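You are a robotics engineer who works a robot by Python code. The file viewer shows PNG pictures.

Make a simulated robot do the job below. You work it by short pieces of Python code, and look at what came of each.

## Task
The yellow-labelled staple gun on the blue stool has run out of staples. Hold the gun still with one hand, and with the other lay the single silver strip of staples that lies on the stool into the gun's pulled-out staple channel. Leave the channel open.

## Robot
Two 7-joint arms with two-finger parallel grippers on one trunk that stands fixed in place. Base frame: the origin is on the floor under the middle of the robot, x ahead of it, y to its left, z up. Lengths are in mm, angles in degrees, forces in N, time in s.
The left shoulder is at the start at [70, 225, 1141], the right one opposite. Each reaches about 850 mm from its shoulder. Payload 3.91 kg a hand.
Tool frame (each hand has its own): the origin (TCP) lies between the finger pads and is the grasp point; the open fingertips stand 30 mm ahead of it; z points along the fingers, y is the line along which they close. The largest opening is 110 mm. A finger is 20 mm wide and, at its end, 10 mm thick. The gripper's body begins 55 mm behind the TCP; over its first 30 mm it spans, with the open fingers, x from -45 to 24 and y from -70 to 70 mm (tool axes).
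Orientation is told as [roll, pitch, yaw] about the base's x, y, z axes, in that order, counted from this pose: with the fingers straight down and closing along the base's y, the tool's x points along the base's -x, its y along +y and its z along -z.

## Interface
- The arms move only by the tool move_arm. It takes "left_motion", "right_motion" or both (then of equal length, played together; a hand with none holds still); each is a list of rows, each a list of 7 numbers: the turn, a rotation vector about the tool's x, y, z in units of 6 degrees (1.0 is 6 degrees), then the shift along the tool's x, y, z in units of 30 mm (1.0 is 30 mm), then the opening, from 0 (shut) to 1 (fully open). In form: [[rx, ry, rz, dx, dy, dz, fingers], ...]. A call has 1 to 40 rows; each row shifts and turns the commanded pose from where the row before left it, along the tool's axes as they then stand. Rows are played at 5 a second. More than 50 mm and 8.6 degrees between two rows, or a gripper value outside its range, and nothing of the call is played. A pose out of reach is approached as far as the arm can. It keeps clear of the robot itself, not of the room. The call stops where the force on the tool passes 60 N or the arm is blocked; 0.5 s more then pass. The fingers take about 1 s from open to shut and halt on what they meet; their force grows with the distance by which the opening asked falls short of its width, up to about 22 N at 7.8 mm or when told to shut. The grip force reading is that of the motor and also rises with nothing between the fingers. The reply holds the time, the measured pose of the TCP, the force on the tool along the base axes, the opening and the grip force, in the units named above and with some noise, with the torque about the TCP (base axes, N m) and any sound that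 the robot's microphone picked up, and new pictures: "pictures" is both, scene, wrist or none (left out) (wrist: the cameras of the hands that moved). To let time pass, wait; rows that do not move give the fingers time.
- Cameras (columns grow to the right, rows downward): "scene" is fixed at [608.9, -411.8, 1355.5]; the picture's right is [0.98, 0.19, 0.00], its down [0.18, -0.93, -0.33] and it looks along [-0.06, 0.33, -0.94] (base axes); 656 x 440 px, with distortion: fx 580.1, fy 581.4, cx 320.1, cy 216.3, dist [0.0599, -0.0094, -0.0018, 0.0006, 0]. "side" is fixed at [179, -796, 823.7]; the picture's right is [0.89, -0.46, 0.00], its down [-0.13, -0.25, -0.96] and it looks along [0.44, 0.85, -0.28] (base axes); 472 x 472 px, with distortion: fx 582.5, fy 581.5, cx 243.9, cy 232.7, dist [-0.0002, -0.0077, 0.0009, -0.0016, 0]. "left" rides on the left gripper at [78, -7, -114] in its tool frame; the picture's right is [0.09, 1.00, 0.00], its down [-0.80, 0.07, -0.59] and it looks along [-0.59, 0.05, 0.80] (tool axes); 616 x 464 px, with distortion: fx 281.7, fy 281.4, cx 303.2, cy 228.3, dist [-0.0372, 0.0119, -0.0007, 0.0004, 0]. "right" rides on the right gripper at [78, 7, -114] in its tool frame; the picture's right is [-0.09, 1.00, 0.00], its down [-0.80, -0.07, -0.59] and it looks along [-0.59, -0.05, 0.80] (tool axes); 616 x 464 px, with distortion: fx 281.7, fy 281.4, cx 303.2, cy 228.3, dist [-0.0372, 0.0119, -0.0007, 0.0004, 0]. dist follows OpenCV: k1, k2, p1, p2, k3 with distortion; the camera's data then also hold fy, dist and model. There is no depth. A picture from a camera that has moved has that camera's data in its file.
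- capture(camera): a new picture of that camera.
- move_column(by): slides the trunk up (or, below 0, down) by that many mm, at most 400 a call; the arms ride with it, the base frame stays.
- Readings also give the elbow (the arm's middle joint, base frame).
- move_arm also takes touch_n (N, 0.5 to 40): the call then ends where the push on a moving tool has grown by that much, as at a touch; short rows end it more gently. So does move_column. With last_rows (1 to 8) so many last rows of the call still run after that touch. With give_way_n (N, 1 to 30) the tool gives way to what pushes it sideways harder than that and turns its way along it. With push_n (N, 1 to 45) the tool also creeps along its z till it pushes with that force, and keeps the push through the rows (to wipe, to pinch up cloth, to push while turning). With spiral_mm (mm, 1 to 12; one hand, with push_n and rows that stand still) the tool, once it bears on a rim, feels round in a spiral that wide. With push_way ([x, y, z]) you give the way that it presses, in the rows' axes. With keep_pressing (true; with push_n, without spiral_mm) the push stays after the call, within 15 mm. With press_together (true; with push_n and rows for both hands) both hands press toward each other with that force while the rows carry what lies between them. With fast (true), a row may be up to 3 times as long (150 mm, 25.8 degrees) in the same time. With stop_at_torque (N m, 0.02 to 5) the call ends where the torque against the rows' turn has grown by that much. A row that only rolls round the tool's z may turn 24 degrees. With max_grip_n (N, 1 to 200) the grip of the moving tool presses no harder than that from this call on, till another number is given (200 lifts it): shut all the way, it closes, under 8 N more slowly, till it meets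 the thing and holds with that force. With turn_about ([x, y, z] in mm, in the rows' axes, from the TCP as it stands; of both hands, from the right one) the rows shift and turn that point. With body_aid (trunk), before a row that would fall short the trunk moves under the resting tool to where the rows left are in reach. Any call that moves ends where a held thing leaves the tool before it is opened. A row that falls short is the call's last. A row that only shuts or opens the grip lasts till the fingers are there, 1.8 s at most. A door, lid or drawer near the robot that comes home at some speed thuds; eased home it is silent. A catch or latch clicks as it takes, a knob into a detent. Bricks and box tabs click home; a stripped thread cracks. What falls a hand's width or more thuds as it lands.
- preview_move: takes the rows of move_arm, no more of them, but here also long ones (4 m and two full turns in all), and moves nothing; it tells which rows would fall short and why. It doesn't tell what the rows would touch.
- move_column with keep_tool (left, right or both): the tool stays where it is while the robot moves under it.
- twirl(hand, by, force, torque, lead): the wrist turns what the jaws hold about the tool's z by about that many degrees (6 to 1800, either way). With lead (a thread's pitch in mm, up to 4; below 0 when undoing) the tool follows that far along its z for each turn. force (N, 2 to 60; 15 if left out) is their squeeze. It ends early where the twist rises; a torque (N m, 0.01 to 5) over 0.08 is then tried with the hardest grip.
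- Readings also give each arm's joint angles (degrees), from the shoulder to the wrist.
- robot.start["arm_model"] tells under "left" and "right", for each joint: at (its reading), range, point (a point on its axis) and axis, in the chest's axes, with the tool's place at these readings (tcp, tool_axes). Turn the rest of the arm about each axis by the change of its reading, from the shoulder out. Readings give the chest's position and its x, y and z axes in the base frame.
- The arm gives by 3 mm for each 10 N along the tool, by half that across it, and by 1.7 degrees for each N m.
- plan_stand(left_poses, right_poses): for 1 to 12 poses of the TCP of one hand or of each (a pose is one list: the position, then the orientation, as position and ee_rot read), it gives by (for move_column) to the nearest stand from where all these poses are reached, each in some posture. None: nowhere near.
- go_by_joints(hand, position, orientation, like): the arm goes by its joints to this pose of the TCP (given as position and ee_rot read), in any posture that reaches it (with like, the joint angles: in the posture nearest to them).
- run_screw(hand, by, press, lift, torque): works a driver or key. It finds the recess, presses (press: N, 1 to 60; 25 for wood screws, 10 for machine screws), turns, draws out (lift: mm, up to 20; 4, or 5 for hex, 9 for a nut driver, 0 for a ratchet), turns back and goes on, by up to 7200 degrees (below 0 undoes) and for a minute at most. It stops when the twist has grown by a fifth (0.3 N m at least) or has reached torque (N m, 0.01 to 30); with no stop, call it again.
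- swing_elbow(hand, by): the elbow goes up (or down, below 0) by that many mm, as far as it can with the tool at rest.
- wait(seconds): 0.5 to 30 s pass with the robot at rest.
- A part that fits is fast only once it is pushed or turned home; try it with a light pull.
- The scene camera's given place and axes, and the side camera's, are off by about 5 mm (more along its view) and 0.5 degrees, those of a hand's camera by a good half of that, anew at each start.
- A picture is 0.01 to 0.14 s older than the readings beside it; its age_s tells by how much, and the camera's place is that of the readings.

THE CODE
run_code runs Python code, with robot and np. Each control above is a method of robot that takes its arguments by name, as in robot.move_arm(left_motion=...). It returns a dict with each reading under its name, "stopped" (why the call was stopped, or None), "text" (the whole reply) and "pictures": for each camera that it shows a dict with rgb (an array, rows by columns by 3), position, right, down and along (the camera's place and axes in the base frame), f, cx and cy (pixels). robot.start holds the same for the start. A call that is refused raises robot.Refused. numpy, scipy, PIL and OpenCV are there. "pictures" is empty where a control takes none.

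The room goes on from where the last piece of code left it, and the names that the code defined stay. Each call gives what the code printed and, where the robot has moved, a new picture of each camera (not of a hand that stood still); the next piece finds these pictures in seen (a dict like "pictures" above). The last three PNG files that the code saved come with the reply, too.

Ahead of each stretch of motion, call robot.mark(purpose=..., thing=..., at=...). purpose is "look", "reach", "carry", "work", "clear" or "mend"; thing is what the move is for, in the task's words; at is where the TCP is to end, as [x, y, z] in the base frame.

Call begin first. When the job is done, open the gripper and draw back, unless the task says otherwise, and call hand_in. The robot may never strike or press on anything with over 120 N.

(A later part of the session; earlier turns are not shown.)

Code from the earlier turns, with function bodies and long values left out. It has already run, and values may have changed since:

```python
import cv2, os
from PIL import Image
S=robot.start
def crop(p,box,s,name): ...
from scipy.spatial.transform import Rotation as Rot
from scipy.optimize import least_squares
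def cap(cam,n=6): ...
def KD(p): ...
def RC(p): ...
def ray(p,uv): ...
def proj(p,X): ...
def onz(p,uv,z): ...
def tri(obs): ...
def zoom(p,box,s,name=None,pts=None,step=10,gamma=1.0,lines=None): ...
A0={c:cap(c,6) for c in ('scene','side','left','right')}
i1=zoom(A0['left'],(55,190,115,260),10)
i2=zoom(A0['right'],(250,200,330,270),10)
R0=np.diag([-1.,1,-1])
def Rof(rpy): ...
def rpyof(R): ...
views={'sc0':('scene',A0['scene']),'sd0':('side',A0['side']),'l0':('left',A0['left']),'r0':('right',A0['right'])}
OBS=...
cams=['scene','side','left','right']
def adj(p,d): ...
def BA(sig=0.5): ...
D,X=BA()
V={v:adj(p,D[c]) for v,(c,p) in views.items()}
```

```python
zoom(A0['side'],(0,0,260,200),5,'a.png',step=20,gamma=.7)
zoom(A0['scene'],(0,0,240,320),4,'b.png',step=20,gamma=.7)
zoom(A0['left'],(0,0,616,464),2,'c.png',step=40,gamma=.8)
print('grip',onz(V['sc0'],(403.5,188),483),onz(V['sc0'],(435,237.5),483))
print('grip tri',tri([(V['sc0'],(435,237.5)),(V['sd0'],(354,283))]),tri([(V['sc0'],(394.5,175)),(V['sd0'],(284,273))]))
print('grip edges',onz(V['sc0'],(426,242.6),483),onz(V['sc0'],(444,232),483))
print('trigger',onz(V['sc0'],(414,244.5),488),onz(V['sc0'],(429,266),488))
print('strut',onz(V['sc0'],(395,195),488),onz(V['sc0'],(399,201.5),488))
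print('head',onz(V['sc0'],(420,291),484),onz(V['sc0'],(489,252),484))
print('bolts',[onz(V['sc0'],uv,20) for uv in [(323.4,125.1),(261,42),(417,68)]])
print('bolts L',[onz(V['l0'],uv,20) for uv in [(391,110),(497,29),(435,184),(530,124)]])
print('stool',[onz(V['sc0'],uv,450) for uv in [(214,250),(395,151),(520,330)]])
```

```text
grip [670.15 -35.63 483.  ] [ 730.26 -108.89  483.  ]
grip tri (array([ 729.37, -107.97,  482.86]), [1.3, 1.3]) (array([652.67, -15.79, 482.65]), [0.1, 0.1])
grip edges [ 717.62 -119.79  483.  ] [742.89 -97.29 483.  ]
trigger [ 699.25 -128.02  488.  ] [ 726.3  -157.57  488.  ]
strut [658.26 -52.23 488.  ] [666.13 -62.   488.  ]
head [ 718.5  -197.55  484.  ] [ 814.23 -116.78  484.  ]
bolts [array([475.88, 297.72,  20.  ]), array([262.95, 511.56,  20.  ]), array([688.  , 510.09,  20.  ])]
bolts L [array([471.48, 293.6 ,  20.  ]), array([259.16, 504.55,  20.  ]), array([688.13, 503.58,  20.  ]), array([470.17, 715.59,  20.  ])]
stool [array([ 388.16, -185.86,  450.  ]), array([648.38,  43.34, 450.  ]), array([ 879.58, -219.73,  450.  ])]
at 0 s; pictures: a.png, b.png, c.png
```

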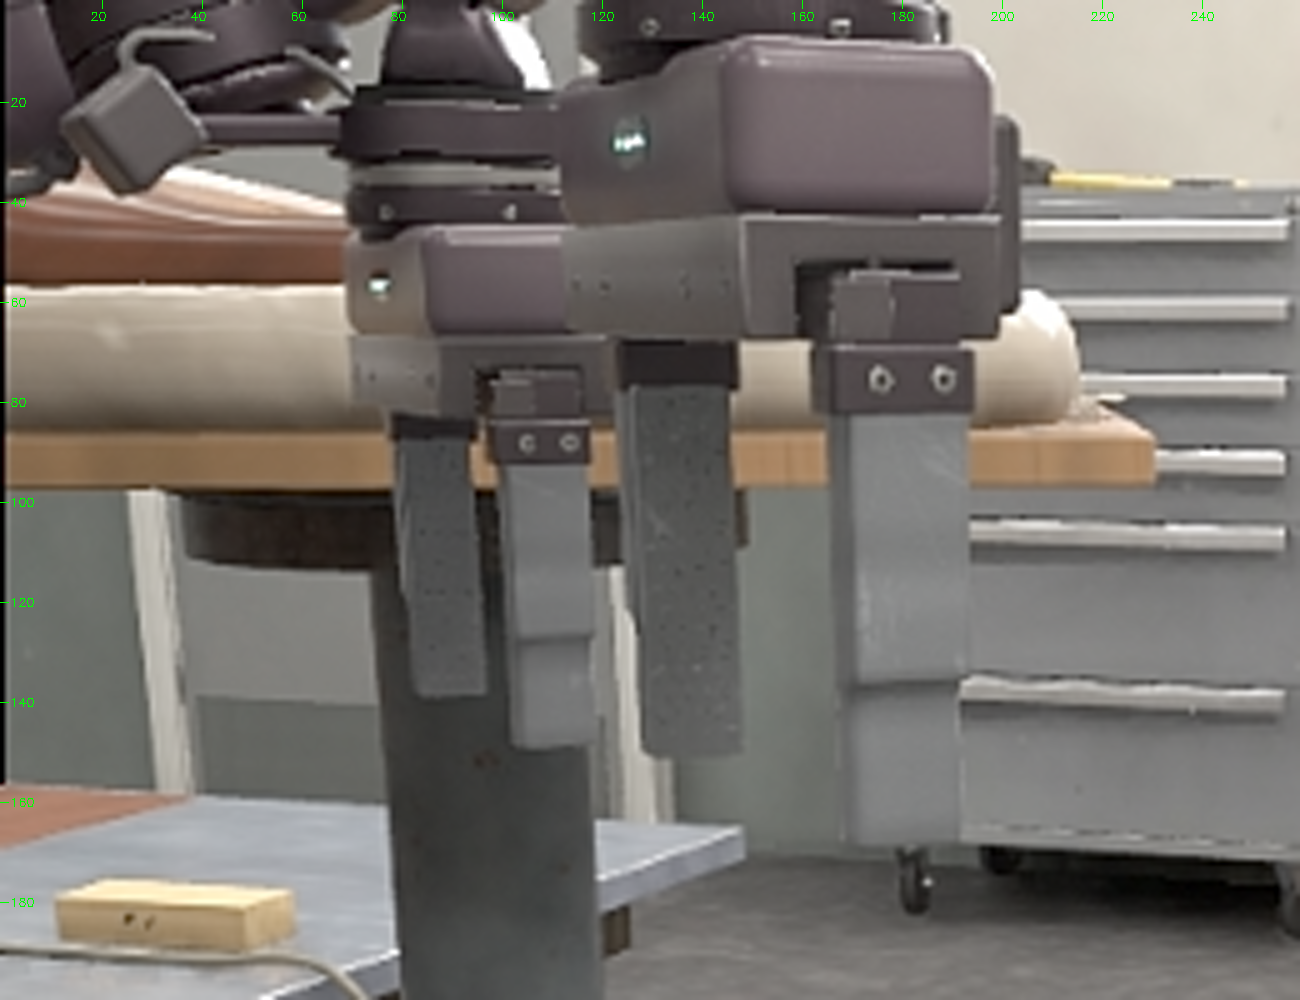

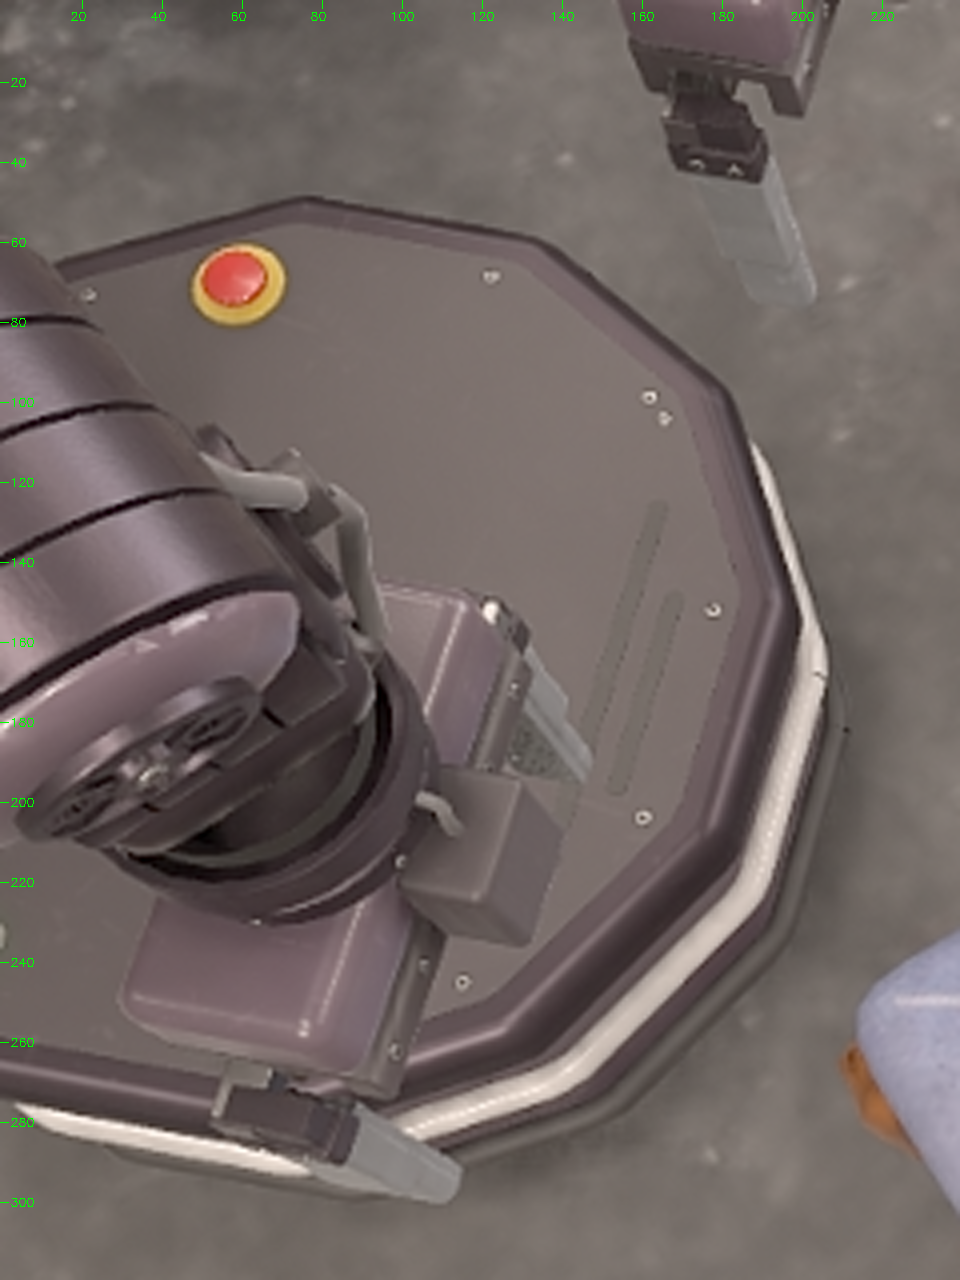

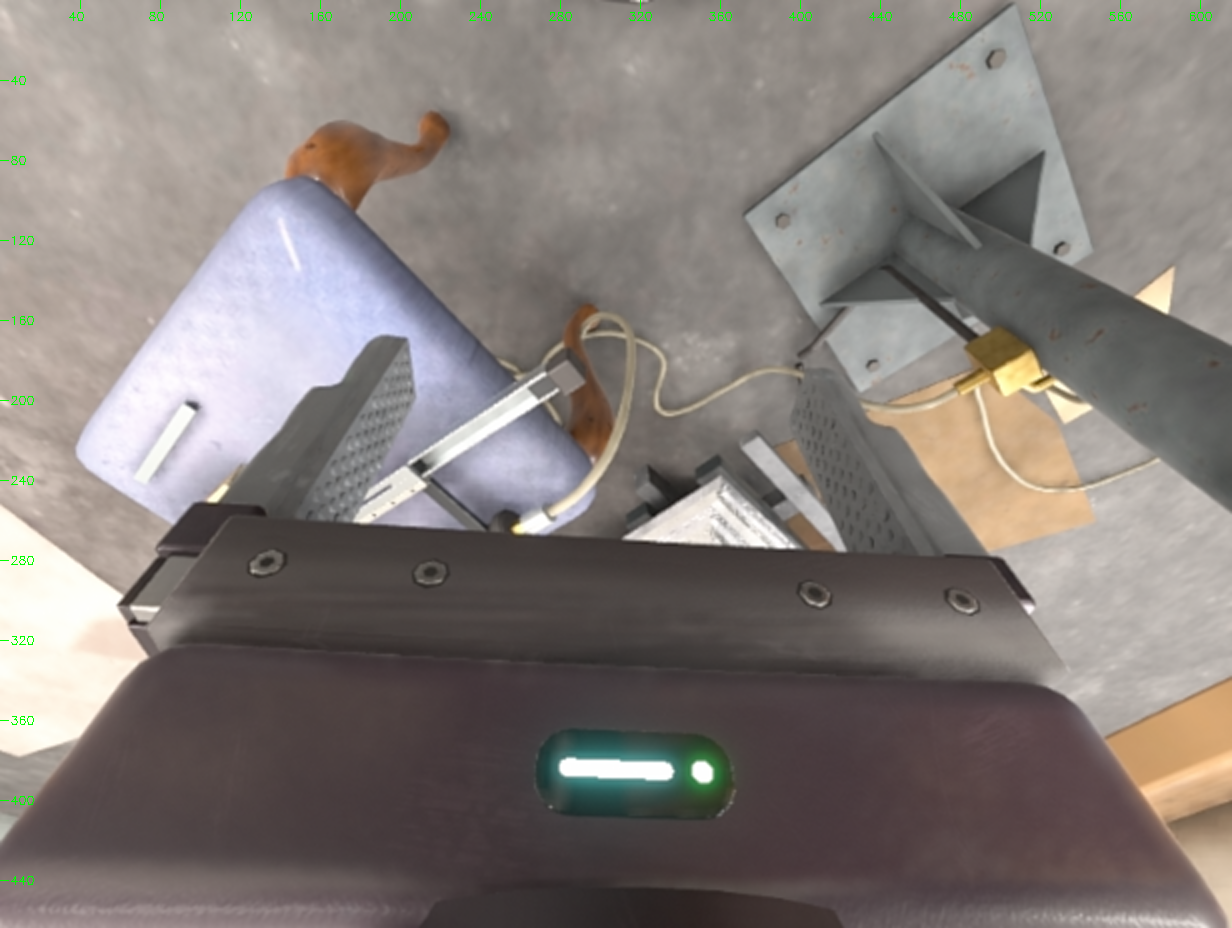

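```python
for uv in [(231,86),(231,96),(221,80),(0,86),(0,97),(100,97),(195,97)]:
    o,d=ray(V['sd0'],uv); h=d[:2]/np.linalg.norm(d[:2]); w=np.array([474,505])-o[:2]; t=w@h
    print(uv,'dist',(w[0]*h[1]-w[1]*h[0]).round(),'pt',o+d*t/np.linalg.norm(d[:2]),'slope',round(d[2]/np.linalg.norm(d[:2]),4))
AM=S['arm_model']
CH0=np.array(S['chest position']);CA=np.array(S['chest axes']).T
def fk(hand,q,dz=0):
    m=AM[hand];R=np.eye(3);t=np.zeros(3);pts=[];axs=[]
    for i in range(7):
        p=np.array(m['point'][i]);a=np.array(m['axis'][i]);a=a/np.linalg.norm(a)
        pts.append(R@p+t);axs.append(R@a)
        Ri=cv2.Rodrigues(a*np.radians(q[i]-m['at'][i]))[0]
        t=t+R@(p-Ri@p);R=R@Ri
    c=CH0+[0,0,dz]
    return CA@(R@np.array(m['tcp'])+t)+c, CA@R@np.array(m['tool_axes']).T, np.array(pts)@CA.T+c, np.array(axs)@CA.T
for h in ('left','right'):
    p,R,pts,_=fk(h,S[h+'_joint angles']);print(h,p,pts, np.linalg.norm(pts[3]-pts[1]),np.linalg.norm(pts[5]-pts[3]))
U=np.array([-np.cos(np.radians(49.8)),np.sin(np.radians(49.8)),0]);W=np.array([U[1],-U[0],0])
def Rt(yaw,lean=0,roll=0):
    # lean>0: fingers point toward heading 'yaw'; roll about heading
    return Rot.from_euler('z',yaw,degrees=True).as_matrix()@Rot.from_euler('x',roll,degrees=True).as_matrix()@Rot.from_euler('y',-lean,degrees=True).as_matrix()@R0
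def pose(p,R): return [float(x) for x in p]+[float(x) for x in rpyof(R)]
G=np.array([695,-66,491.])
for lean in (0,10,20,30,45):
    for roll in (0,-20,-40):
        r=robot.plan_stand(left_poses=[pose(G,Rt(-49.8,lean,roll))]);print('L grip',lean,roll,r.get('by'))
for lean in (0,10,20,30):
    r=robot.plan_stand(right_poses=[pose(G,Rt(-49.8,-lean,0))]);print('R grip',lean,r.get('by'))
for lean in (0,20,30,40,50):
    R=Rt(-41.2,lean);r=robot.plan_stand(left_poses=[pose(np.array([590,-320,466])-30*R[:,2],R)]);print('L strip',lean,r.get('by'))
r=robot.plan_stand(right_poses=[pose([600,-329,493],Rt(-41.2)),pose([550,-58,521],Rt(-49.8))]);print(r)
```

```text
(231, 86) dist -301.0 pt [745.22 373.33 771.56] slope -0.041
(231, 96) dist -301.0 pt [745.1  373.42 750.29] slope -0.0573
(221, 80) dist -280.0 pt [727.75 386.95 784.08] slope -0.0313
(0, 86) dist 183.0 pt [291.46 521.08 774.64] slope -0.038
(0, 97) dist 186.0 pt [289.03 520.96 752.67] slope -0.0546
(100, 97) dist -16.0 pt [489.71 501.2  748.23] slope -0.0574
(195, 97) dist -222.0 pt [679.5  420.11 747.42] slope -0.0588
left [372.02  34.71 741.17] [[  70.8   155.4  1141.73]
 [  70.8   225.4  1141.73]
 [  71.2   232.27 1051.94]
 [  88.3   236.37  841.79]
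 [ 307.41   65.53  908.12]
 [ 371.75   34.62  931.17]
 [ 371.87   34.63  876.17]] 300.65146657654293 359.21455331841753
right [ 355.99 -261.78  763.47] [[  70.8  -154.6  1141.7 ]
 [  70.8  -224.6  1141.7 ]
 [ 100.27 -306.5  1118.91]
 [ 186.86 -489.79 1060.4 ]
 [ 375.53 -278.47 1023.77]
 [ 355.59 -261.55  953.37]
 [ 355.71 -261.6   898.47]] 300.6662588217295 303.34097096825775
L grip 0 0 None
L grip 0 -20 None
L grip 0 -40 None
L grip 10 0 None
L grip 10 -20 None
L grip 10 -40 None
L grip 20 0 None
L grip 20 -20 None
L grip 20 -40 None
L grip 30 0 -500.0
L grip 30 -20 None
L grip 30 -40 None
L grip 45 0 -500.0
L grip 45 -20 -500.0
L grip 45 -40 -500.0
R grip 0 None
R grip 10 None
R grip 20 None
R grip 30 None
L strip 0 None
L strip 20 None
L strip 30 None
L strip 40 None
L strip 50 -400.0
{'stopped': None, 'text': 'by: -500.0', 'by': -500.0, 'pictures': {}}
at 0 s; pictures: scene, side
```

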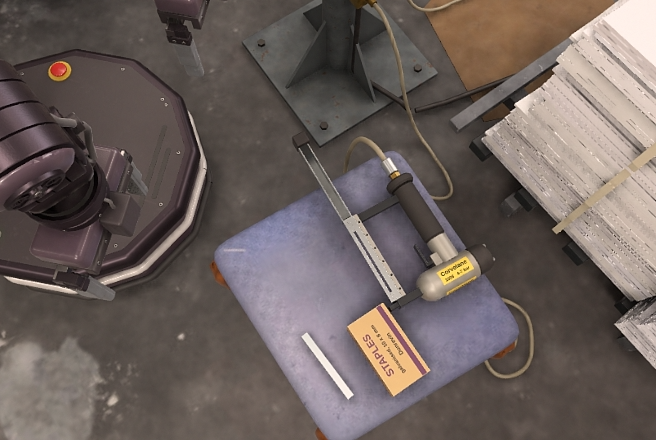

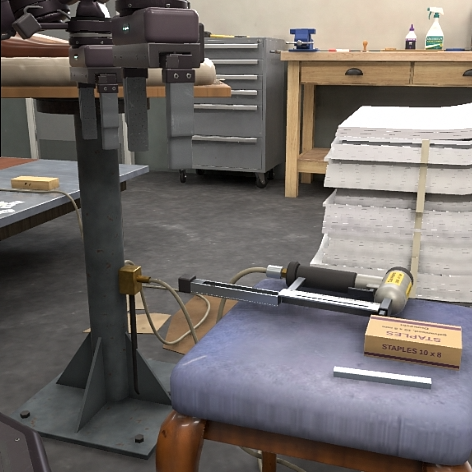

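```python
from scipy.spatial.transform import Slerp
M0=np.array([589.7,-105.7,0])
def sw(p): d=np.array(p)-M0; return np.array([d@U,d@W,d[2]])
def ws(s,w,z): return M0+s*U+w*W+[0,0,z]
def rows_of(path,g):
    out=[]
    for i,((p0,Ra),(p1,Rb)) in enumerate(zip(path[:-1],path[1:])):
        rv=Rot.from_matrix(Ra.T@Rb).as_rotvec(degrees=True)/6; d=Ra.T@(np.array(p1)-p0)/30
        out.append([float(x) for x in rv]+[float(x) for x in d]+[float(g[i] if np.ndim(g) else g)])
    return out
def line(a,b,n,ease=True):
    sl=Slerp([0,1],Rot.from_matrix([a[1],b[1]]));t=np.linspace(0,1,n+1)
    if ease: t=.5*t+.5*(3*t**2-2*t**3)
    t=np.clip(t,0,1)
    return [(np.array(a[0],float)*(1-x)+np.array(b[0],float)*x,sl(x).as_matrix()) for x in t]
def cur(r,h): return (np.array(r[h+'_position'],float),Rof(r[h+'_ee_rot']))
RL=Rt(-49.8,42,-20);print(RL, sw(ws(-45,106,487)-190*RL[:,2]))
for drop in (300,350,400,450):
    up=np.array([0,0,drop])
    gl=ws(-45,106,490)+up
    l=line(cur(S,'left'),(gl-100*RL[:,2],RL),12)+line((gl-100*RL[:,2],RL),(gl,RL),4)[1:]
    a=(np.array([600,-329,580])+up,Rt(-41.2));b=(np.array([600,-329,493])+up,Rt(-41.2));c=(ws(62,0,570)+up,Rt(-49.8));d=(ws(62,0,521)+up,Rt(-49.8))
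    rr=line(cur(S,'right'),a,12)+line(a,b,4)[1:]+line(b,a,3)[1:]+line(a,c,10)[1:]+line(c,d,3)[1:]
    l=l+[l[-1]]*(len(rr)-len(l))
    r=robot.preview_move(left_motion=rows_of(l,.45),right_motion=rows_of(rr,.2))
    print(drop,{k:v for k,v in r.items() if k!='pictures'})
```

```text
[[-0.65  0.72  0.24]
 [ 0.42  0.61 -0.68]
 [-0.63 -0.34 -0.7 ]] [ 82.13 154.29 619.68]
300 {'stopped': None, 'text': "left hand would fall short: row 3, 4, 5, 6, 7, 8, 9, 10, 11, 12 (row 3: the arm would meet the robot's body; short by 9.0 mm and 2.0 degrees; another posture of the arm reaches the last pose; with body_aid the robot looks for a place from which the rows are in reach)\nright hand would fall short: row 24, 25, 26, 27, 28, 29 (row 24: joint 5, 7 at its end (1 is at the shoulder); short by 28.0 mm and 1.0 degrees; another posture of the arm reaches the last pose; with body_aid the robot looks for a place from which the rows are in reach)", 'left hand would fall short': "row 3, 4, 5, 6, 7, 8, 9, 10, 11, 12 (row 3: the arm would meet the robot's body; short by 9.0 mm and 2.0 degrees; another posture of the arm reaches the last pose; with body_aid the robot looks for a place from which the rows are in reach)", 'right hand would fall short': 'row 24, 25, 26, 27, 28, 29 (row 24: joint 5, 7 at its end (1 is at the shoulder); short by 28.0 mm and 1.0 degrees; another posture of the arm reaches the last pose; with body_aid the robot looks for a place from which the rows are in reach)'}
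350 {'stopped': None, 'text': "left hand would fall short: row 3, 4, 5, 6, 7, 8, 9, 10, 11, 12 (row 3: the arm would meet the robot's body; short by 19.0 mm and 3.0 degrees; another posture of the arm reaches the last pose; with body_aid the robot looks for a place from which the rows are in reach)\nright hand would fall short: row 23, 24, 25, 26, 27, 28, 29 (row 23: joint 5, 7 at its end (1 is at the shoulder); short by 4.0 mm and 0.0 degrees; another posture of the arm reaches the last pose; with body_aid the robot looks for a place from which the rows are in reach)", 'left hand would fall short': "row 3, 4, 5, 6, 7, 8, 9, 10, 11, 12 (row 3: the arm would meet the robot's body; short by 19.0 mm and 3.0 degrees; another posture of the arm reaches the last pose; with body_aid the robot looks for a place from which the rows are in reach)", 'right hand would fall short': 'row 23, 24, 25, 26, 27, 28, 29 (row 23: joint 5, 7 at its end (1 is at the shoulder); short by 4.0 mm and 0.0 degrees; another posture of the arm reaches the last pose; with body_aid the robot looks for a place from which the rows are in reach)'}
400 {'stopped': None, 'text': "left hand would fall short: row 3, 4, 5, 6, 7, 8, 9, 10, 11, 12 (row 3: the arm would meet the robot's body; short by 30.0 mm and 5.0 degrees; another posture of the arm reaches the last pose; with body_aid the robot looks for a place from which the rows are in reach)\nright hand would fall short: row 23, 24, 25, 26, 27, 28, 29 (row 23: joint 5, 7 at its end (1 is at the shoulder); short by 4.0 mm and 0.0 degrees; another posture of the arm reaches the last pose; with body_aid the robot looks for a place from which the rows are in reach)", 'left hand would fall short': "row 3, 4, 5, 6, 7, 8, 9, 10, 11, 12 (row 3: the arm would meet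 the robot's body; short by 30.0 mm and 5.0 degrees; another posture of the arm reaches the last pose; with body_aid the robot looks for a place from which the rows are in reach)", 'right hand would fall short': 'row 23, 24, 25, 26, 27, 28, 29 (row 23: joint 5, 7 at its end (1 is at the shoulder); short by 4.0 mm and 0.0 degrees; another posture of the arm reaches the last pose; with body_aid the robot looks for a place from which the rows are in reach)'}
450 {'stopped': None, 'text': "left hand would fall short: row 3, 4, 5, 6, 7, 8, 9, 10, 11, 12 (row 3: the arm would meet the robot's body; short by 30.0 mm and 5.0 degrees; another posture of the arm reaches the last pose; with body_aid the robot looks for a place from which the rows are in reach)\nright hand would fall short: row 24, 25, 26, 27, 28, 29, 31 (row 24: joint 5, 7 at its end (1 is at the shoulder); short by 27.0 mm and 1.0 degrees; another posture of the arm reaches the last pose; with body_aid the robot looks for a place from which the rows are in reach)", 'left hand would fall short': "row 3, 4, 5, 6, 7, 8, 9, 10, 11, 12 (row 3: the arm would meet the robot's body; short by 30.0 mm and 5.0 degrees; another posture of the arm reaches the last pose; with body_aid the robot looks for a place from which the rows are in reach)", 'right hand would fall short': 'row 24, 25, 26, 27, 28, 29, 31 (row 24: joint 5, 7 at its end (1 is at the shoulder); short by 27.0 mm and 1.0 degrees; another posture of the arm reaches the last pose; with body_aid the robot looks for a place from which the rows are in reach)'}
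at 0 s; pictures: scene, side
```

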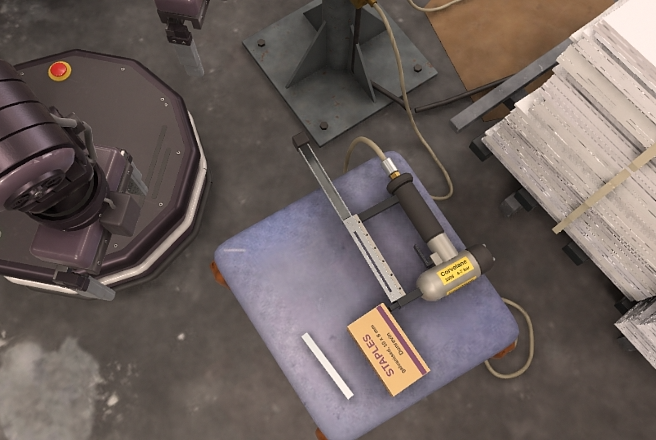

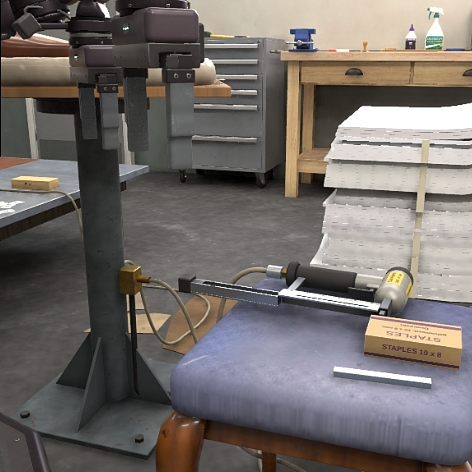

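```python
def ik(hand,p,R,q0,dz=0,fix=None,wreg=.002):
    rg=np.array(AM[hand]['range']);q0=np.clip(np.array(q0,float),rg[:,0]+.1,rg[:,1]-.1)
    def f(q):
        a,B,_,_=fk(hand,q,dz)
        e=np.r_[a-p,300*cv2.Rodrigues(B@R.T)[0].ravel(),wreg*(q-q0)]
        if fix: e=np.r_[e,.3*(q[fix[0]]-fix[1])]
        return e
    s=least_squares(f,q0,bounds=(rg[:,0],rg[:,1]),max_nfev=60)
    return s.x,np.linalg.norm(s.fun[:6])
np.set_printoptions(precision=1,suppress=True,linewidth=170)
for dz in (-300,-350,-400):
    print('dz',dz)
    for q5 in (-40,-20,0,20,40,60):
        q,e=ik('left',ws(-45,106,490),RL,[50,0,-30,40,q5,-40,20],dz,(4,q5));pts=fk('left',q,dz)[2]
        print(' L',q,round(e,1),'elb',pts[3],sw(pts[3]),'j5',sw(pts[4]),'j6',sw(pts[5]))
    for nm,p,R in (('strip',np.array([600,-329,493]),Rt(-41.2)),('chan',ws(62,0,521),Rt(-49.8))):
        for q5 in (-75,-50,-25,0,25):
            q,e=ik('right',p,R,[50,10,-30,60,q5,-90,80],dz,(4,q5));pts=fk('right',q,dz)[2]
            print(' R',nm,q,round(e,1),'elb',pts[3],'j5',sw(pts[4]))
```

```text
dz -300
 L [ 64.8 -11.7   9.8   7.2 -39.5 -43.9  -3.4] 0.1 elb [345.6 168.1 734. ] [366.7  -9.8 734. ] j5 [157.  153.2 628.8] j6 [ 82.2 154.2 622.7]
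 L [ 67.4 -11.7  14.    2.  -35.1 -44.1  -9.5] 2.2 elb [350.4 169.3 746.5] [364.5  -5.3 746.5] j5 [154.6 149.8 630.3] j6 [ 80.3 155.8 622.1]
 L [ 54.8 -23.   32.3  29.2 -12.7 -63.9 -37.1] 1.3 elb [309.5 118.  693.8] [351.8 -69.6 693.8] j5 [143.2 113.3 625.6] j6 [ 81.2 155.3 622.4]
 L [ 56.1 -23.   34.1  27.3  -9.6 -63.6 -40.6] 3.8 elb [312.9 118.5 699.1] [349.9 -66.7 699.1] j5 [139.8 113.4 628.2] j6 [ 79.4 157.4 621.8]
 L [ 72.7 -20.   75.8   7.4  39.5 -44.  -99. ] 0.1 elb [347.7 140.9 760.6] [344.6 -25.7 760.6] j5 [112.3 121.4 683.1] j6 [ 82.2 154.2 622.8]
 L [  73.4  -19.7   80.4    7.2   42.5  -41.1 -103.6] 2.2 elb [348.7 142.7 762.2] [345.3 -23.8 762.2] j5 [113.1 124.4 686.4] j6 [ 83.9 152.7 623.3]
 R strip [  46.1    3.3   32.7   53.6  -75.  -111.6   89.2] 0.0 elb [ 297.9 -252.8  646.7] j5 [-186.5 -205.4  655.3]
 R strip [  39.8    3.1   25.    63.7  -50.  -107.7   68.3] 0.0 elb [ 276.1 -249.4  623.4] j5 [-160.9 -205.9  660.1]
 R strip [  35.8    4.2   17.3   69.1  -25.  -106.    48.8] 0.0 elb [ 260.9 -252.8  610.5] j5 [-138.2 -197.1  662.3]
 R strip [  34.1    6.3    9.2   70.8   -0.  -105.4   30.1] 0.0 elb [ 254.3 -260.8  606.3] j5 [-120.6 -181.4  662.9]
 R strip [  35.     8.8    0.9   69.1   25.  -106.    11.3] 0.0 elb [ 257.4 -270.7  610.5] j5 [-109.2 -160.8  662.3]
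 R chan [  29.9  -18.9    1.6   78.2  -44.  -115.    99.2] 4.0 elb [ 229.6 -127.8  605.5] j5 [ 51.1 -66.7 676.1]
 R chan [  29.4  -18.3    0.    79.1  -40.1 -115.    96.4] 1.4 elb [ 228.2 -130.6  603.4] j5 [ 54.5 -67.5 678.1]
 R chan [  28.2  -14.8   -6.6   81.3  -25.  -113.5   85.9] 0.0 elb [ 225.3 -145.8  596.1] j5 [ 67.  -68.6 680.9]
 R chan [  28.5   -9.4  -16.8   82.7    0.  -112.5   69. ] 0.0 elb [ 228.3 -169.9  591.5] j5 [ 87.  -64.7 682.1]
 R chan [  31.3   -4.8  -26.6   81.3   25.  -113.5   52. ] 0.0 elb [ 240.9 -190.6  596.1] j5 [104.5 -54.2 680.9]
dz -350
 L [ 74.   -9.9 -12.4   2.  -54.2 -28.9  20.7] 1.5 elb [359.6 169.6 729.4] [358.8   1.9 729.4] j5 [150.  176.4 642.5] j6 [ 80.9 155.3 622.4]
 L [ 53.5 -23.   26.4  37.7 -26.6 -69.3 -19.3] 0.4 elb [306.3 116.4 639.9] [352.6 -73.2 639.9] j5 [148.8 124.3 607.4] j6 [ 81.8 154.5 622.6]
 L [ 53.9 -23.   26.7  37.  -25.6 -69.3 -20.3] 1.7 elb [307.3 116.5 641.5] [351.9 -72.3 641.5] j5 [147.6 124.5 608. ] j6 [ 80.9 155.6 622.4]
 L [ 54.4 -23.   27.1  36.4 -24.6 -69.2 -21.4] 3.1 elb [308.5 116.6 643.3] [351.3 -71.3 643.3] j5 [146.2 124.6 608.7] j6 [ 79.8 156.7 622.2]
 L [ 54.9 -23.   27.6  35.6 -23.4 -69.2 -22.6] 4.6 elb [309.9 116.7 645.4] [350.5 -70.2 645.4] j5 [144.8 124.7 609.4] j6 [ 78.7 157.9 622. ]
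 L [ 55.5 -23.   28.2  34.7 -22.  -69.1 -24.1] 6.3 elb [311.4 116.9 647.8] [349.6 -68.9 647.8] j5 [143.1 124.9 610.4] j6 [ 77.4 159.4 621.7]
 R strip [  42.9    0.3   27.8   68.3  -47.7 -115.    64.7] 3.6 elb [ 287.9 -235.6  584. ] j5 [-158.4 -200.7  648.6]
 R strip [  42.1    0.5   26.4   69.7  -43.6 -115.    61.5] 0.9 elb [ 285.  -236.   581.1] j5 [-154.2 -200.1  650.5]
 R strip [  38.9    2.9   18.8   73.1  -25.  -113.1   47.9] 0.0 elb [ 273.5 -246.   570.7] j5 [-139.  -193.8  653.5]
 R strip [  36.9    6.7    8.9   74.7   -0.  -112.1   30.1] 0.0 elb [ 265.4 -263.   565.7] j5 [-122.8 -179.7  654.6]
 R strip [  37.6   11.1   -1.3   73.1   25.  -113.1   12.2] 0.0 elb [ 266.5 -281.7  570.7] j5 [-112.6 -160.7  653.5]
 R chan [  30.7  -13.8  -10.1   84.1  -14.9 -115.    78.9] 21.8 elb [ 236.2 -149.9  552. ] j5 [ 74.2 -64.1 662.4]
 R chan [  30.8  -12.7  -12.    84.4  -10.3 -115.    75.8] 20.8 elb [ 237.1 -154.8  551.1] j5 [ 77.8 -63.4 663.1]
 R chan [  31.   -11.5  -14.1   84.5   -5.3 -115.    72.5] 20.2 elb [ 238.4 -160.2  550.6] j5 [ 81.7 -62.4 663.6]
 R chan [  31.3  -10.2  -16.3   84.6    0.  -115.    69. ] 19.9 elb [ 240.2 -165.8  550.4] j5 [ 85.6 -61.  663.8]
 R chan [  31.7   -9.   -18.5   84.5    5.3 -115.    65.5] 20.2 elb [ 242.3 -171.3  550.6] j5 [ 89.4 -59.4 663.6]
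dz -400
 L [ 56.2 -21.6  23.6  40.1 -40.  -72.1  -2.7] 0.0 elb [315.2 122.3 600.1] [351.4 -62.5 600.1] j5 [150.6 140.6 595.1] j6 [ 82.2 154.2 622.7]
 L [ 55.8 -23.   25.2  41.3 -35.7 -73.6  -7.5] 1.0 elb [312.2 116.  599.8] [348.5 -68.9 599.8] j5 [148.6 135.2 595.7] j6 [ 81.4 154.9 622.6]
 L [ 56.1 -23.   25.4  40.9 -34.9 -73.6  -8.3] 2.2 elb [312.9 116.1 600.9] [348.  -68.3 600.9] j5 [147.6 135.2 596.1] j6 [ 80.5 155.8 622.4]
 L [ 56.4 -23.   25.6  40.4 -34.  -73.6  -9.2] 3.4 elb [313.7 116.1 602.2] [347.6 -67.6 602.2] j5 [146.6 135.2 596.6] j6 [ 79.5 156.7 622.3]
 L [ 56.8 -23.   25.8  39.8 -33.1 -73.6 -10.1] 4.7 elb [314.5 116.2 603.6] [347.1 -67.  603.6] j5 [145.5 135.2 597.1] j6 [ 78.5 157.8 622.1]
 L [ 57.1 -23.   26.1  39.3 -32.1 -73.5 -11.1] 6.1 elb [315.4 116.3 605.1] [346.6 -66.3 605.1] j5 [144.3 135.3 597.6] j6 [ 77.4 158.9 622. ]
 R strip [  41.8    4.1   15.7   74.6  -17.5 -115.    42.4] 18.7 elb [ 284.4 -251.6  531.8] j5 [-138.6 -185.6  637.8]
 R strip [  41.3    5.    13.6   75.1  -12.2 -115.    38.7] 17.5 elb [ 282.5 -255.6  530.4] j5 [-134.9 -183.   638.7]
 R strip [  40.9    6.1   11.1   75.5   -6.3 -115.    34.5] 16.6 elb [ 280.7 -260.3  529.4] j5 [-131.2 -179.7  639.3]
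 R strip [  40.6    7.3    8.4   75.6    0.  -115.    30. ] 16.3 elb [ 279.3 -265.7  529.1] j5 [-127.6 -175.8  639.5]
 R strip [  40.5    8.6    5.7   75.5    6.4 -115.    25.6] 16.6 elb [ 278.6 -271.2  529.4] j5 [-124.6 -171.4  639.3]
 R chan [  34.2  -12.9  -12.7   84.8   -7.2 -115.    73.7] 50.7 elb [ 250.8 -153.5  511.6] j5 [ 78.1 -57.3 641. ]
 R chan [  34.3  -12.3  -13.7   84.9   -4.8 -115.    72.2] 50.5 elb [ 251.5 -156.1  511.4] j5 [ 79.9 -56.8 641.1]
 R chan [  34.4  -11.7  -14.7   85.    -2.4 -115.    70.6] 50.3 elb [ 252.3 -158.7  511.2] j5 [ 81.7 -56.2 641.2]
 R chan [  34.6  -11.2  -15.7   85.     0.  -115.    69. ] 50.3 elb [ 253.2 -161.3  511.2] j5 [ 83.5 -55.5 641.3]
 R chan [  34.8  -10.6  -16.7   85.     2.5 -115.    67.4] 50.3 elb [ 254.1 -163.8  511.2] j5 [ 85.3 -54.8 641.2]
at 0 s; pictures: none, as the robot has not moved
```

```python
for dz in (-320,-380):
    for nm,p,R in (('strip',np.array([600,-329,493]),Rt(138.8)),('chan',ws(62,0,521),Rt(130.2))):
        for q5 in (-83,-75,-65,-50):
            q,e=ik('right',p,R,[90,40,-90,80,q5,0,0],dz,(4,q5));pts=fk('right',q,dz)[2]
            print(dz,' R',nm,q,round(e,1),'elb',pts[3],'j5',sw(pts[4]))
def Lgrip(lean,roll,s=-42,h=18):
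    R=Rt(-49.8,lean,-roll); a=np.radians(roll)
    return ws(s,106+h*np.sin(a),483+h*np.cos(a)),R
for dz in (-320,-380):
  for lean,roll in ((40,10),(45,10),(45,15),(50,15)):
    p,R=Lgrip(lean,roll,-30)
    for q5 in (-80,-60,-40,-20):
        q,e=ik('left',p,R,[60,0,-10,40,q5,-40,20],dz,(4,q5));pts=fk('left',q,dz)[2]
        print(dz,lean,roll,' L',q,round(e,1),'elb',pts[3],sw(pts[3]),'j5',sw(pts[4]),'j6',sw(pts[5]))
print([sw(onz(V['sc0'],uv,445)) for uv in [(413,176),(445,219),(464,245)]])
```

```text
-320  R strip [ 83.7  36.4 -91.2  51.8 -83.   -0.9 -33.4] 0.0 elb [ 322.5 -386.6  793.3] j5 [-178.3 -136.8  758. ]
-320  R strip [  92.1   35.6 -110.2   56.1  -75.    11.9  -27.1] 0.0 elb [ 325.6 -384.2  824.2] j5 [-162.5 -131.4  756.4]
-320  R strip [ 100.1   33.1 -128.    60.6  -65.    22.9  -19.1] 0.0 elb [ 328.9 -375.2  855.2] j5 [-148.5 -131.   752.1]
-320  R strip [ 108.    28.1 -146.7   65.7  -50.    32.9   -7.3] 0.0 elb [ 332.5 -356.4  889. ] j5 [-136.5 -137.3  746. ]
-320  R chan [ 90.1  13.6 -97.6  68.6 -83.    2.9  14.9] 0.0 elb [ 367.1 -275.9  819.6] j5 [ 65.6  -1.  785.9]
-320  R chan [  97.    12.3 -109.3   71.5  -75.2   12.1   19.4] 0.0 elb [ 366.5 -270.3  851.4] j5 [ 76.8  -5.3 784.3]
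-320  R chan [ 104.4    9.6 -121.8   74.8  -65.    21.2   25.7] 0.0 elb [ 362.7 -257.7  885.9] j5 [ 86.4 -11.9 780.9]
-320  R chan [ 112.6    4.4 -136.    78.6  -50.    30.2   35.6] 0.0 elb [ 353.4 -234.   924. ] j5 [ 92.7 -22.1 775.8]
-380  R strip [  96.8   37.  -105.5   57.4  -83.2   10.7  -28.5] 0.0 elb [ 320.8 -389.9  786. ] j5 [-164.1 -131.6  756.7]
-380  R strip [ 104.3   35.2 -121.5   61.3  -75.    21.2  -23. ] 0.0 elb [ 320.6 -383.5  814.3] j5 [-150.9 -129.6  752.9]
-380  R strip [ 111.    32.  -136.1   65.3  -65.    30.1  -16. ] 0.0 elb [ 320.3 -371.9  841.9] j5 [-139.8 -131.5  747.9]
-380  R strip [ 115.6   28.7 -147.    68.5  -55.4   36.1   -9.1] 0.1 elb [ 320.  -359.2  862.6] j5 [-133.  -136.   743.6]
-380  R chan [ 101.    13.4 -103.5   72.1  -82.9   13.5   18.1] 0.0 elb [ 362.6 -275.3  813.4] j5 [ 78.6  -5.5 783.9]
-380  R chan [ 107.2   11.9 -113.6   74.9  -75.    21.4   22.1] 0.0 elb [ 357.2 -268.4  842. ] j5 [ 87.4 -10.4 780.8]
-380  R chan [ 113.8    9.1 -124.3   77.9  -65.    29.1   27.9] 0.0 elb [ 348.8 -256.   871.9] j5 [ 94.3 -17.2 776.5]
-380  R chan [ 121.3    4.4 -136.9   81.5  -50.    36.9   37.1] 0.0 elb [ 334.8 -233.9  905.3] j5 [ 97.9 -27.3 770.9]
-320 40 10  L [ 62.2  -1.3 -37.6  33.2 -56.9 -24.2  41.4] 0.5 elb [343.1 206.4 695.8] [397.6  13.2 695.8] j5 [153.9 161.2 677.9] j6 [ 92.3 134.5 644.4]
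-320 40 10  L [ 62.1  -1.3 -37.6  33.2 -56.8 -24.2  41.4] 0.1 elb [343.1 206.3 695.7] [397.5  13.  695.7] j5 [153.8 161.  677.6] j6 [ 92.2 134.4 644.1]
-320 40 10  L [ 48.2 -15.9   6.7  42.9 -40.1 -61.2  -1.7] 0.0 elb [299.6 145.5 643.8] [379.1 -59.4 643.8] j5 [165.7 129.9 630. ] j6 [ 92.1 134.3 644.1]
-320 40 10  L [ 45.4 -23.   15.7  48.1 -22.8 -68.5 -23.5] 0.1 elb [282.5 113.2 640.2] [365.4 -93.4 640.2] j5 [158.8 103.5 629.1] j6 [ 92.1 134.4 644.1]
-320 45 10  L [ 55.4  -0.4 -30.   40.6 -53.9 -27.5  36. ] 0.6 elb [327.4 213.5 665.5] [413.1   5.7 665.5] j5 [171.4 157.6 656.7] j6 [104.5 132.7 633.4]
-320 45 10  L [ 55.3  -0.4 -30.1  40.6 -53.8 -27.5  36. ] 0.1 elb [327.3 213.4 665.4] [413.1   5.6 665.4] j5 [171.3 157.3 656.4] j6 [104.4 132.5 633.1]
-320 45 10  L [ 44.6 -16.7   8.7  47.  -40.  -58.3  -4.2] 0.0 elb [287.1 142.  630.3] [384.5 -71.3 630.3] j5 [177.2 124.8 616.9] j6 [104.4 132.4 633. ]
-320 45 10  L [ 42.9 -23.   17.   50.6 -27.8 -64.5 -21.2] 0.3 elb [274.3 113.6 630.7] [371.1 -99.4 630.7] j5 [171.6 104.5 615.8] j6 [104.1 132.5 633. ]
-320 45 15  L [ 58.5  -1.6 -28.2  33.3 -56.6 -24.1  36.5] 0.5 elb [335.4 207.7 680.1] [403.5   8.  680.1] j5 [170.3 171.3 655.7] j6 [104.6 145.6 630.4]
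-320 45 15  L [ 58.5  -1.6 -28.2  33.3 -56.5 -24.   36.5] 0.1 elb [335.4 207.5 680.1] [403.4   7.9 680.1] j5 [170.2 171.  655.5] j6 [104.4 145.4 630.2]
-320 45 15  L [ 47.2 -18.2  16.1  42.8 -40.  -60.9  -6.5] 0.0 elb [294.2 137.1 640.9] [376.2 -69.  640.9] j5 [176.2 133.  612.5] j6 [104.4 145.4 630.2]
-320 45 15  L [ 46.  -23.   22.6  46.1 -29.7 -66.  -20.1] 0.4 elb [284.5 115.3 641.2] [365.8 -90.5 641.2] j5 [171.1 116.7 613. ] j6 [104.  145.6 630.1]
-320 50 15  L [ 52.   -1.9 -20.4  39.9 -54.  -27.1  30.7] 0.6 elb [318.3 208.4 651.8] [415.1  -4.6 651.8] j5 [185.8 164.8 633.9] j6 [115.8 142.5 618.6]
-320 50 15  L [ 51.9  -1.9 -20.5  39.9 -53.9 -27.   30.7] 0.1 elb [318.2 208.4 651.7] [415.1  -4.7 651.7] j5 [185.6 164.5 633.7] j6 [115.6 142.3 618.4]
-320 50 15  L [ 44.  -19.7  18.9  46.5 -40.  -58.2  -9.5] 0.0 elb [282.1 130.3 630.2] [378.8 -82.6 630.2] j5 [186.2 126.1 599.1] j6 [115.6 142.2 618.4]
-320 50 15  L [ 43.7 -23.   23.6  48.2 -34.2 -61.7 -18. ] 0.5 elb [276.8 115.6 632.3] [370.9 -96.2 632.3] j5 [182.7 116.2 599.2] j6 [115.1 142.4 618.3]
-380 40 10  L [ 64.   -1.2 -30.7  38.9 -63.8 -31.9  45.7] 0.4 elb [347.6 208.9 645.6] [396.5  18.2 645.6] j5 [154.4 167.8 669.8] j6 [ 92.3 134.4 644.3]
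-380 40 10  L [ 56.9  -8.6  -7.2  41.4 -60.  -52.9  27.9] 0.0 elb [329.8 177.9 616.7] [384.3 -15.5 616.7] j5 [161.7 162.  639.9] j6 [ 92.2 134.4 644.1]
-380 40 10  L [ 49.5 -20.5  12.8  50.6 -40.  -72.3  -2.8] 0.0 elb [298.2 124.4 592.9] [363.9 -74.1 592.9] j5 [161.5 126.  616.7] j6 [ 92.1 134.3 644.1]
-380 40 10  L [ 48.4 -23.   15.   52.6 -32.5 -74.6 -11.3] 0.6 elb [291.6 112.9 591.5] [359.4 -86.5 591.5] j5 [158.8 115.3 616.6] j6 [ 91.7 134.5 644. ]
-380 45 10  L [ 57.4  -0.8 -24.5  46.2 -60.8 -34.6  41.2] 0.5 elb [333.2 213.  615.5] [409.    9.8 615.5] j5 [170.8 163.9 649.1] j6 [104.5 132.6 633.3]
-380 45 10  L [ 54.7  -4.4 -15.2  46.5 -60.1 -42.5  33.9] 0.0 elb [325.6 197.4 604.6] [401.9  -6.1 604.6] j5 [173.2 161.9 637.3] j6 [104.4 132.4 633. ]
-380 45 10  L [ 46.1 -21.7  14.5  54.7 -40.  -69.2  -5.2] 0.0 elb [286.3 119.4 580.9] [367.7 -86.4 580.9] j5 [172.6 120.9 604.1] j6 [104.4 132.4 633. ]
-380 45 10  L [ 45.7 -23.   15.8  55.5 -36.6 -70.4  -9.3] 0.7 elb [283.4 113.2 581.2] [364.9 -92.7 581.2] j5 [171.  115.8 603.9] j6 [103.9 132.5 632.9]
-380 45 15  L [ 59.7  -1.7 -21.9  40.2 -63.1 -32.3  41.6] 0.4 elb [338.8 208.8 626.6] [402.1  11.4 626.6] j5 [170.5 177.4 646.3] j6 [104.6 145.5 630.4]
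-380 45 15  L [ 54.4  -9.5  -0.7  42.1 -60.  -50.9  25.5] 0.0 elb [323.  175.9 605.8] [387.2 -21.9 605.8] j5 [174.9 168.7 620.1] j6 [104.4 145.4 630.2]
-380 45 15  L [ 48.6 -23.   21.1  51.2 -40.  -71.4  -6.4] 0.0 elb [292.4 114.8 591.3] [360.3 -84.7 591.3] j5 [171.2 129.2 600.2] j6 [104.4 145.4 630.2]
-380 45 15  L [ 48.8 -23.   21.1  50.9 -39.5 -71.4  -6.8] 0.9 elb [292.8 114.8 591.8] [360.  -84.4 591.8] j5 [170.5 129.1 600.3] j6 [103.7 145.8 630. ]
-380 50 15  L [ 53.5  -2.5 -15.7  46.7 -60.2 -34.6  36.7] 0.5 elb [322.9 207.  598.9] [411.1  -2.  598.9] j5 [185.  170.6 625.1] j6 [115.8 142.4 618.6]
-380 50 15  L [ 53.7  -2.  -17.   46.7 -60.1 -33.5  37.6] 0.0 elb [323.7 209.1 599.9] [412.1  -0.  599.9] j5 [184.5 170.6 626.3] j6 [115.6 142.2 618.3]
-380 50 15  L [ 46.  -23.   21.4  53.8 -43.3 -66.8  -4.7] 0.1 elb [284.3 114.9 581.2] [365.6 -90.9 581.2] j5 [182.3 128.  587.3] j6 [115.5 142.2 618.3]
-380 50 15  L [ 46.  -23.   21.4  53.6 -42.9 -66.7  -5. ] 0.9 elb [284.6 114.9 581.5] [365.5 -90.7 581.5] j5 [181.7 127.9 587.4] j6 [114.9 142.4 618.2]
[array([ 23.1, 144.8, 445. ]), array([-67.8, 149.5, 445. ]), array([-120. ,  151.7,  445. ])]
at 0 s; pictures: none, as the robot has not moved
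```

```python
zoom(A0['left'],(536,325,616,450),8,'a.png')
zoom(A0['side'],(150,45,245,115),12,'b.png')
zoom(A0['side'],(0,20,150,125),8,'c.png')
```

```text
at 0 s; pictures: a.png, b.png, c.png
```

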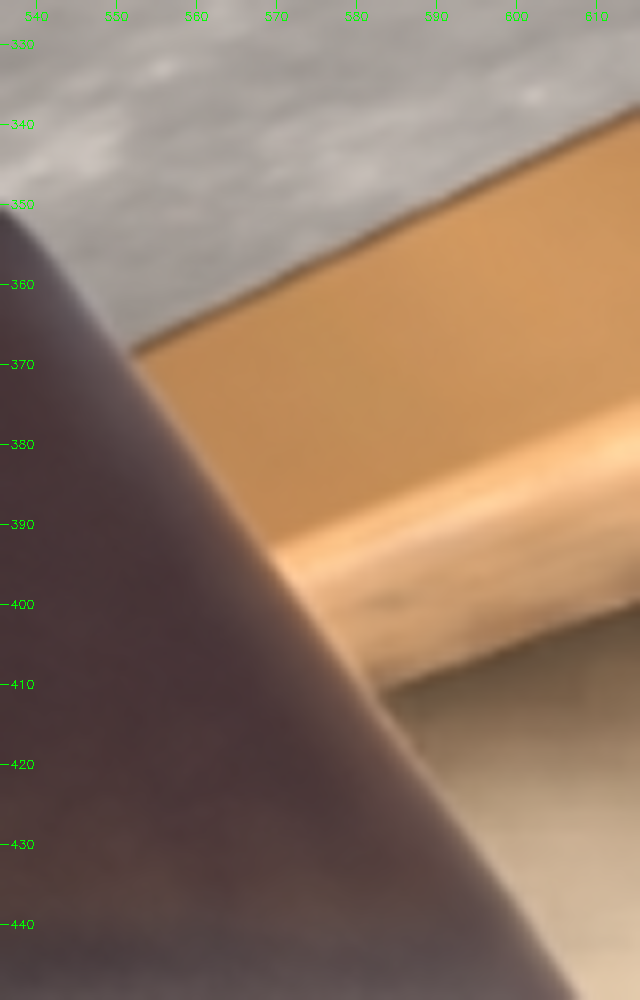

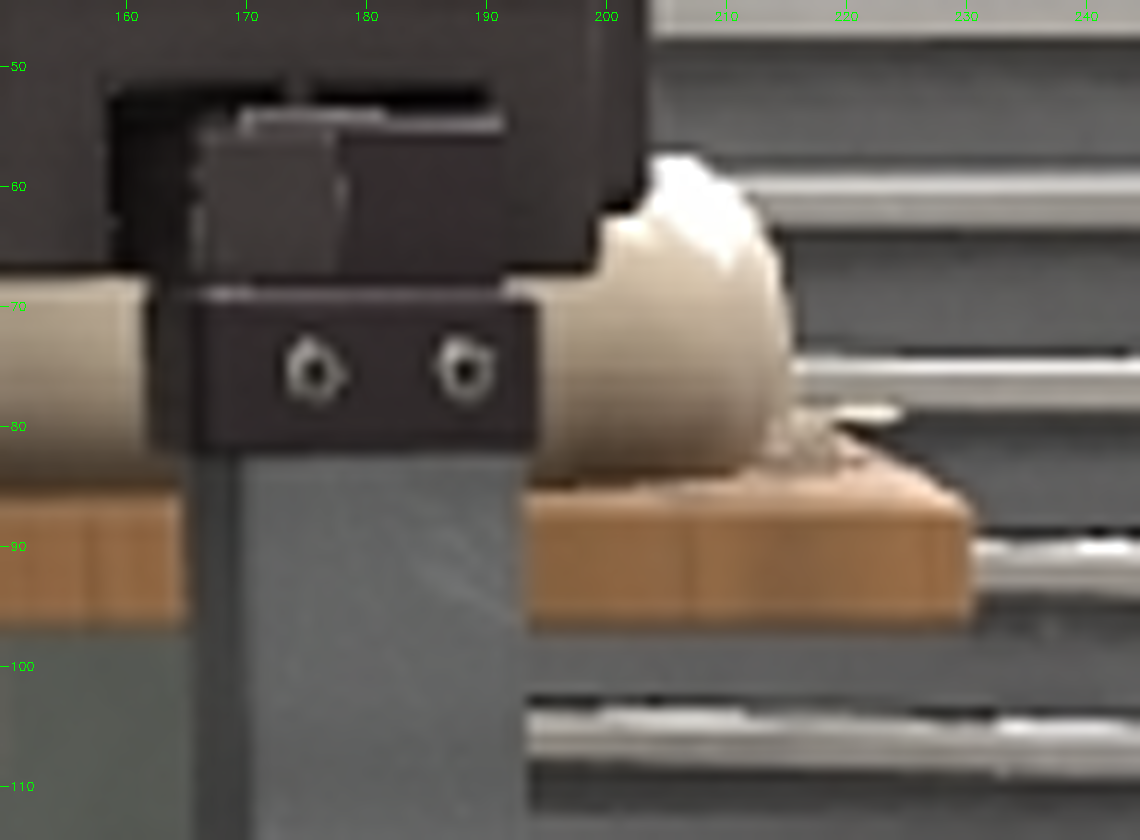

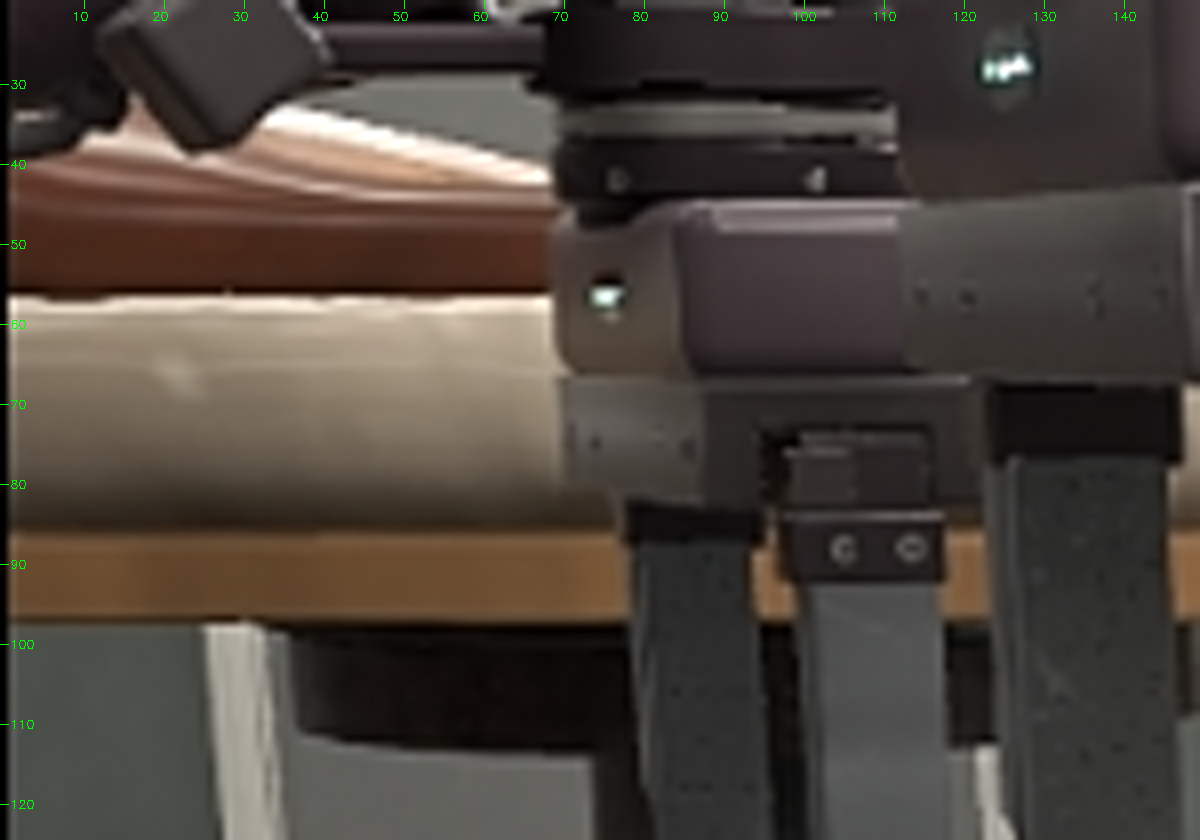

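```python
for z in (755,760,763,766,770):
    print(z,'L',[onz(V['l0'],uv,z)[:2] for uv in [(552,368.3),(615,337)]],'S',[onz(V['sd0'],uv,z)[:2] for uv in [(0,97.3),(160,96.8),(210,97),(230.5,96.5)]])
for z in (778,781,784):
    print(z,'L top',[onz(V['l0'],uv,z)[:2] for uv in [(571,397),(615,379)]],'S',[onz(V['sd0'],uv,z)[:2] for uv in [(0,86.2),(210,87),(230.5,86.5),(219,80.3)]])
print('scene top border at z=775',[onz(V['sc0'],(u,0),775)[:2] for u in (200,300,400,500,600)])
```

```text
755 L [array([481.1, 227.3]), array([439.2, 243.6])] S [array([284.4, 467.9]), array([570.4, 338.6]), array([656.9, 287.6]), array([700.7, 284.4])]
760 L [array([471.9, 217.3]), array([432. , 232.8])] S [array([276.6, 377.3]), array([542.2, 257.3]), array([622.6, 209.9]), array([663.2, 206.9])]
763 L [array([466.3, 211.4]), array([427.7, 226.4])] S [array([271.9, 323. ]), array([525.3, 208.6]), array([601.9, 163.3]), array([640.7, 160.5])]
766 L [array([460.7, 205.4]), array([423.4, 219.9])] S [array([267.2, 268.7]), array([508.3, 159.8]), array([581.3, 116.7]), array([618.2, 114. ])]
770 L [array([453.3, 197.4]), array([417.7, 211.3])] S [array([261. , 196.3]), array([485.8,  94.7]), array([553.8,  54.6]), array([588.2,  52.1])]
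778 L top [array([473.8, 218.2]), array([448.2, 228.4])] S [array([282.8, 423.5]), array([622.9, 209.9]), array([666.1, 212.4]), array([795.7, 544.6])]
781 L top [array([466.9, 210.9]), array([442.3, 220.6])] S [array([275.9, 345.5]), array([594.4, 145.5]), array([634.8, 147.9]), array([756.1, 458.9])]
784 L top [array([460. , 203.5]), array([436.3, 212.8])] S [array([269.1, 267.5]), array([565.8,  81.1]), array([603.5,  83.3]), array([716.6, 373.1])]
scene top border at z=775 [array([374.6,  31.8]), array([492.,  55.]), array([609.7,  77.1]), array([726.3,  98. ]), array([840.8, 117.5])]
at 0 s; pictures: none, as the robot has not moved
```

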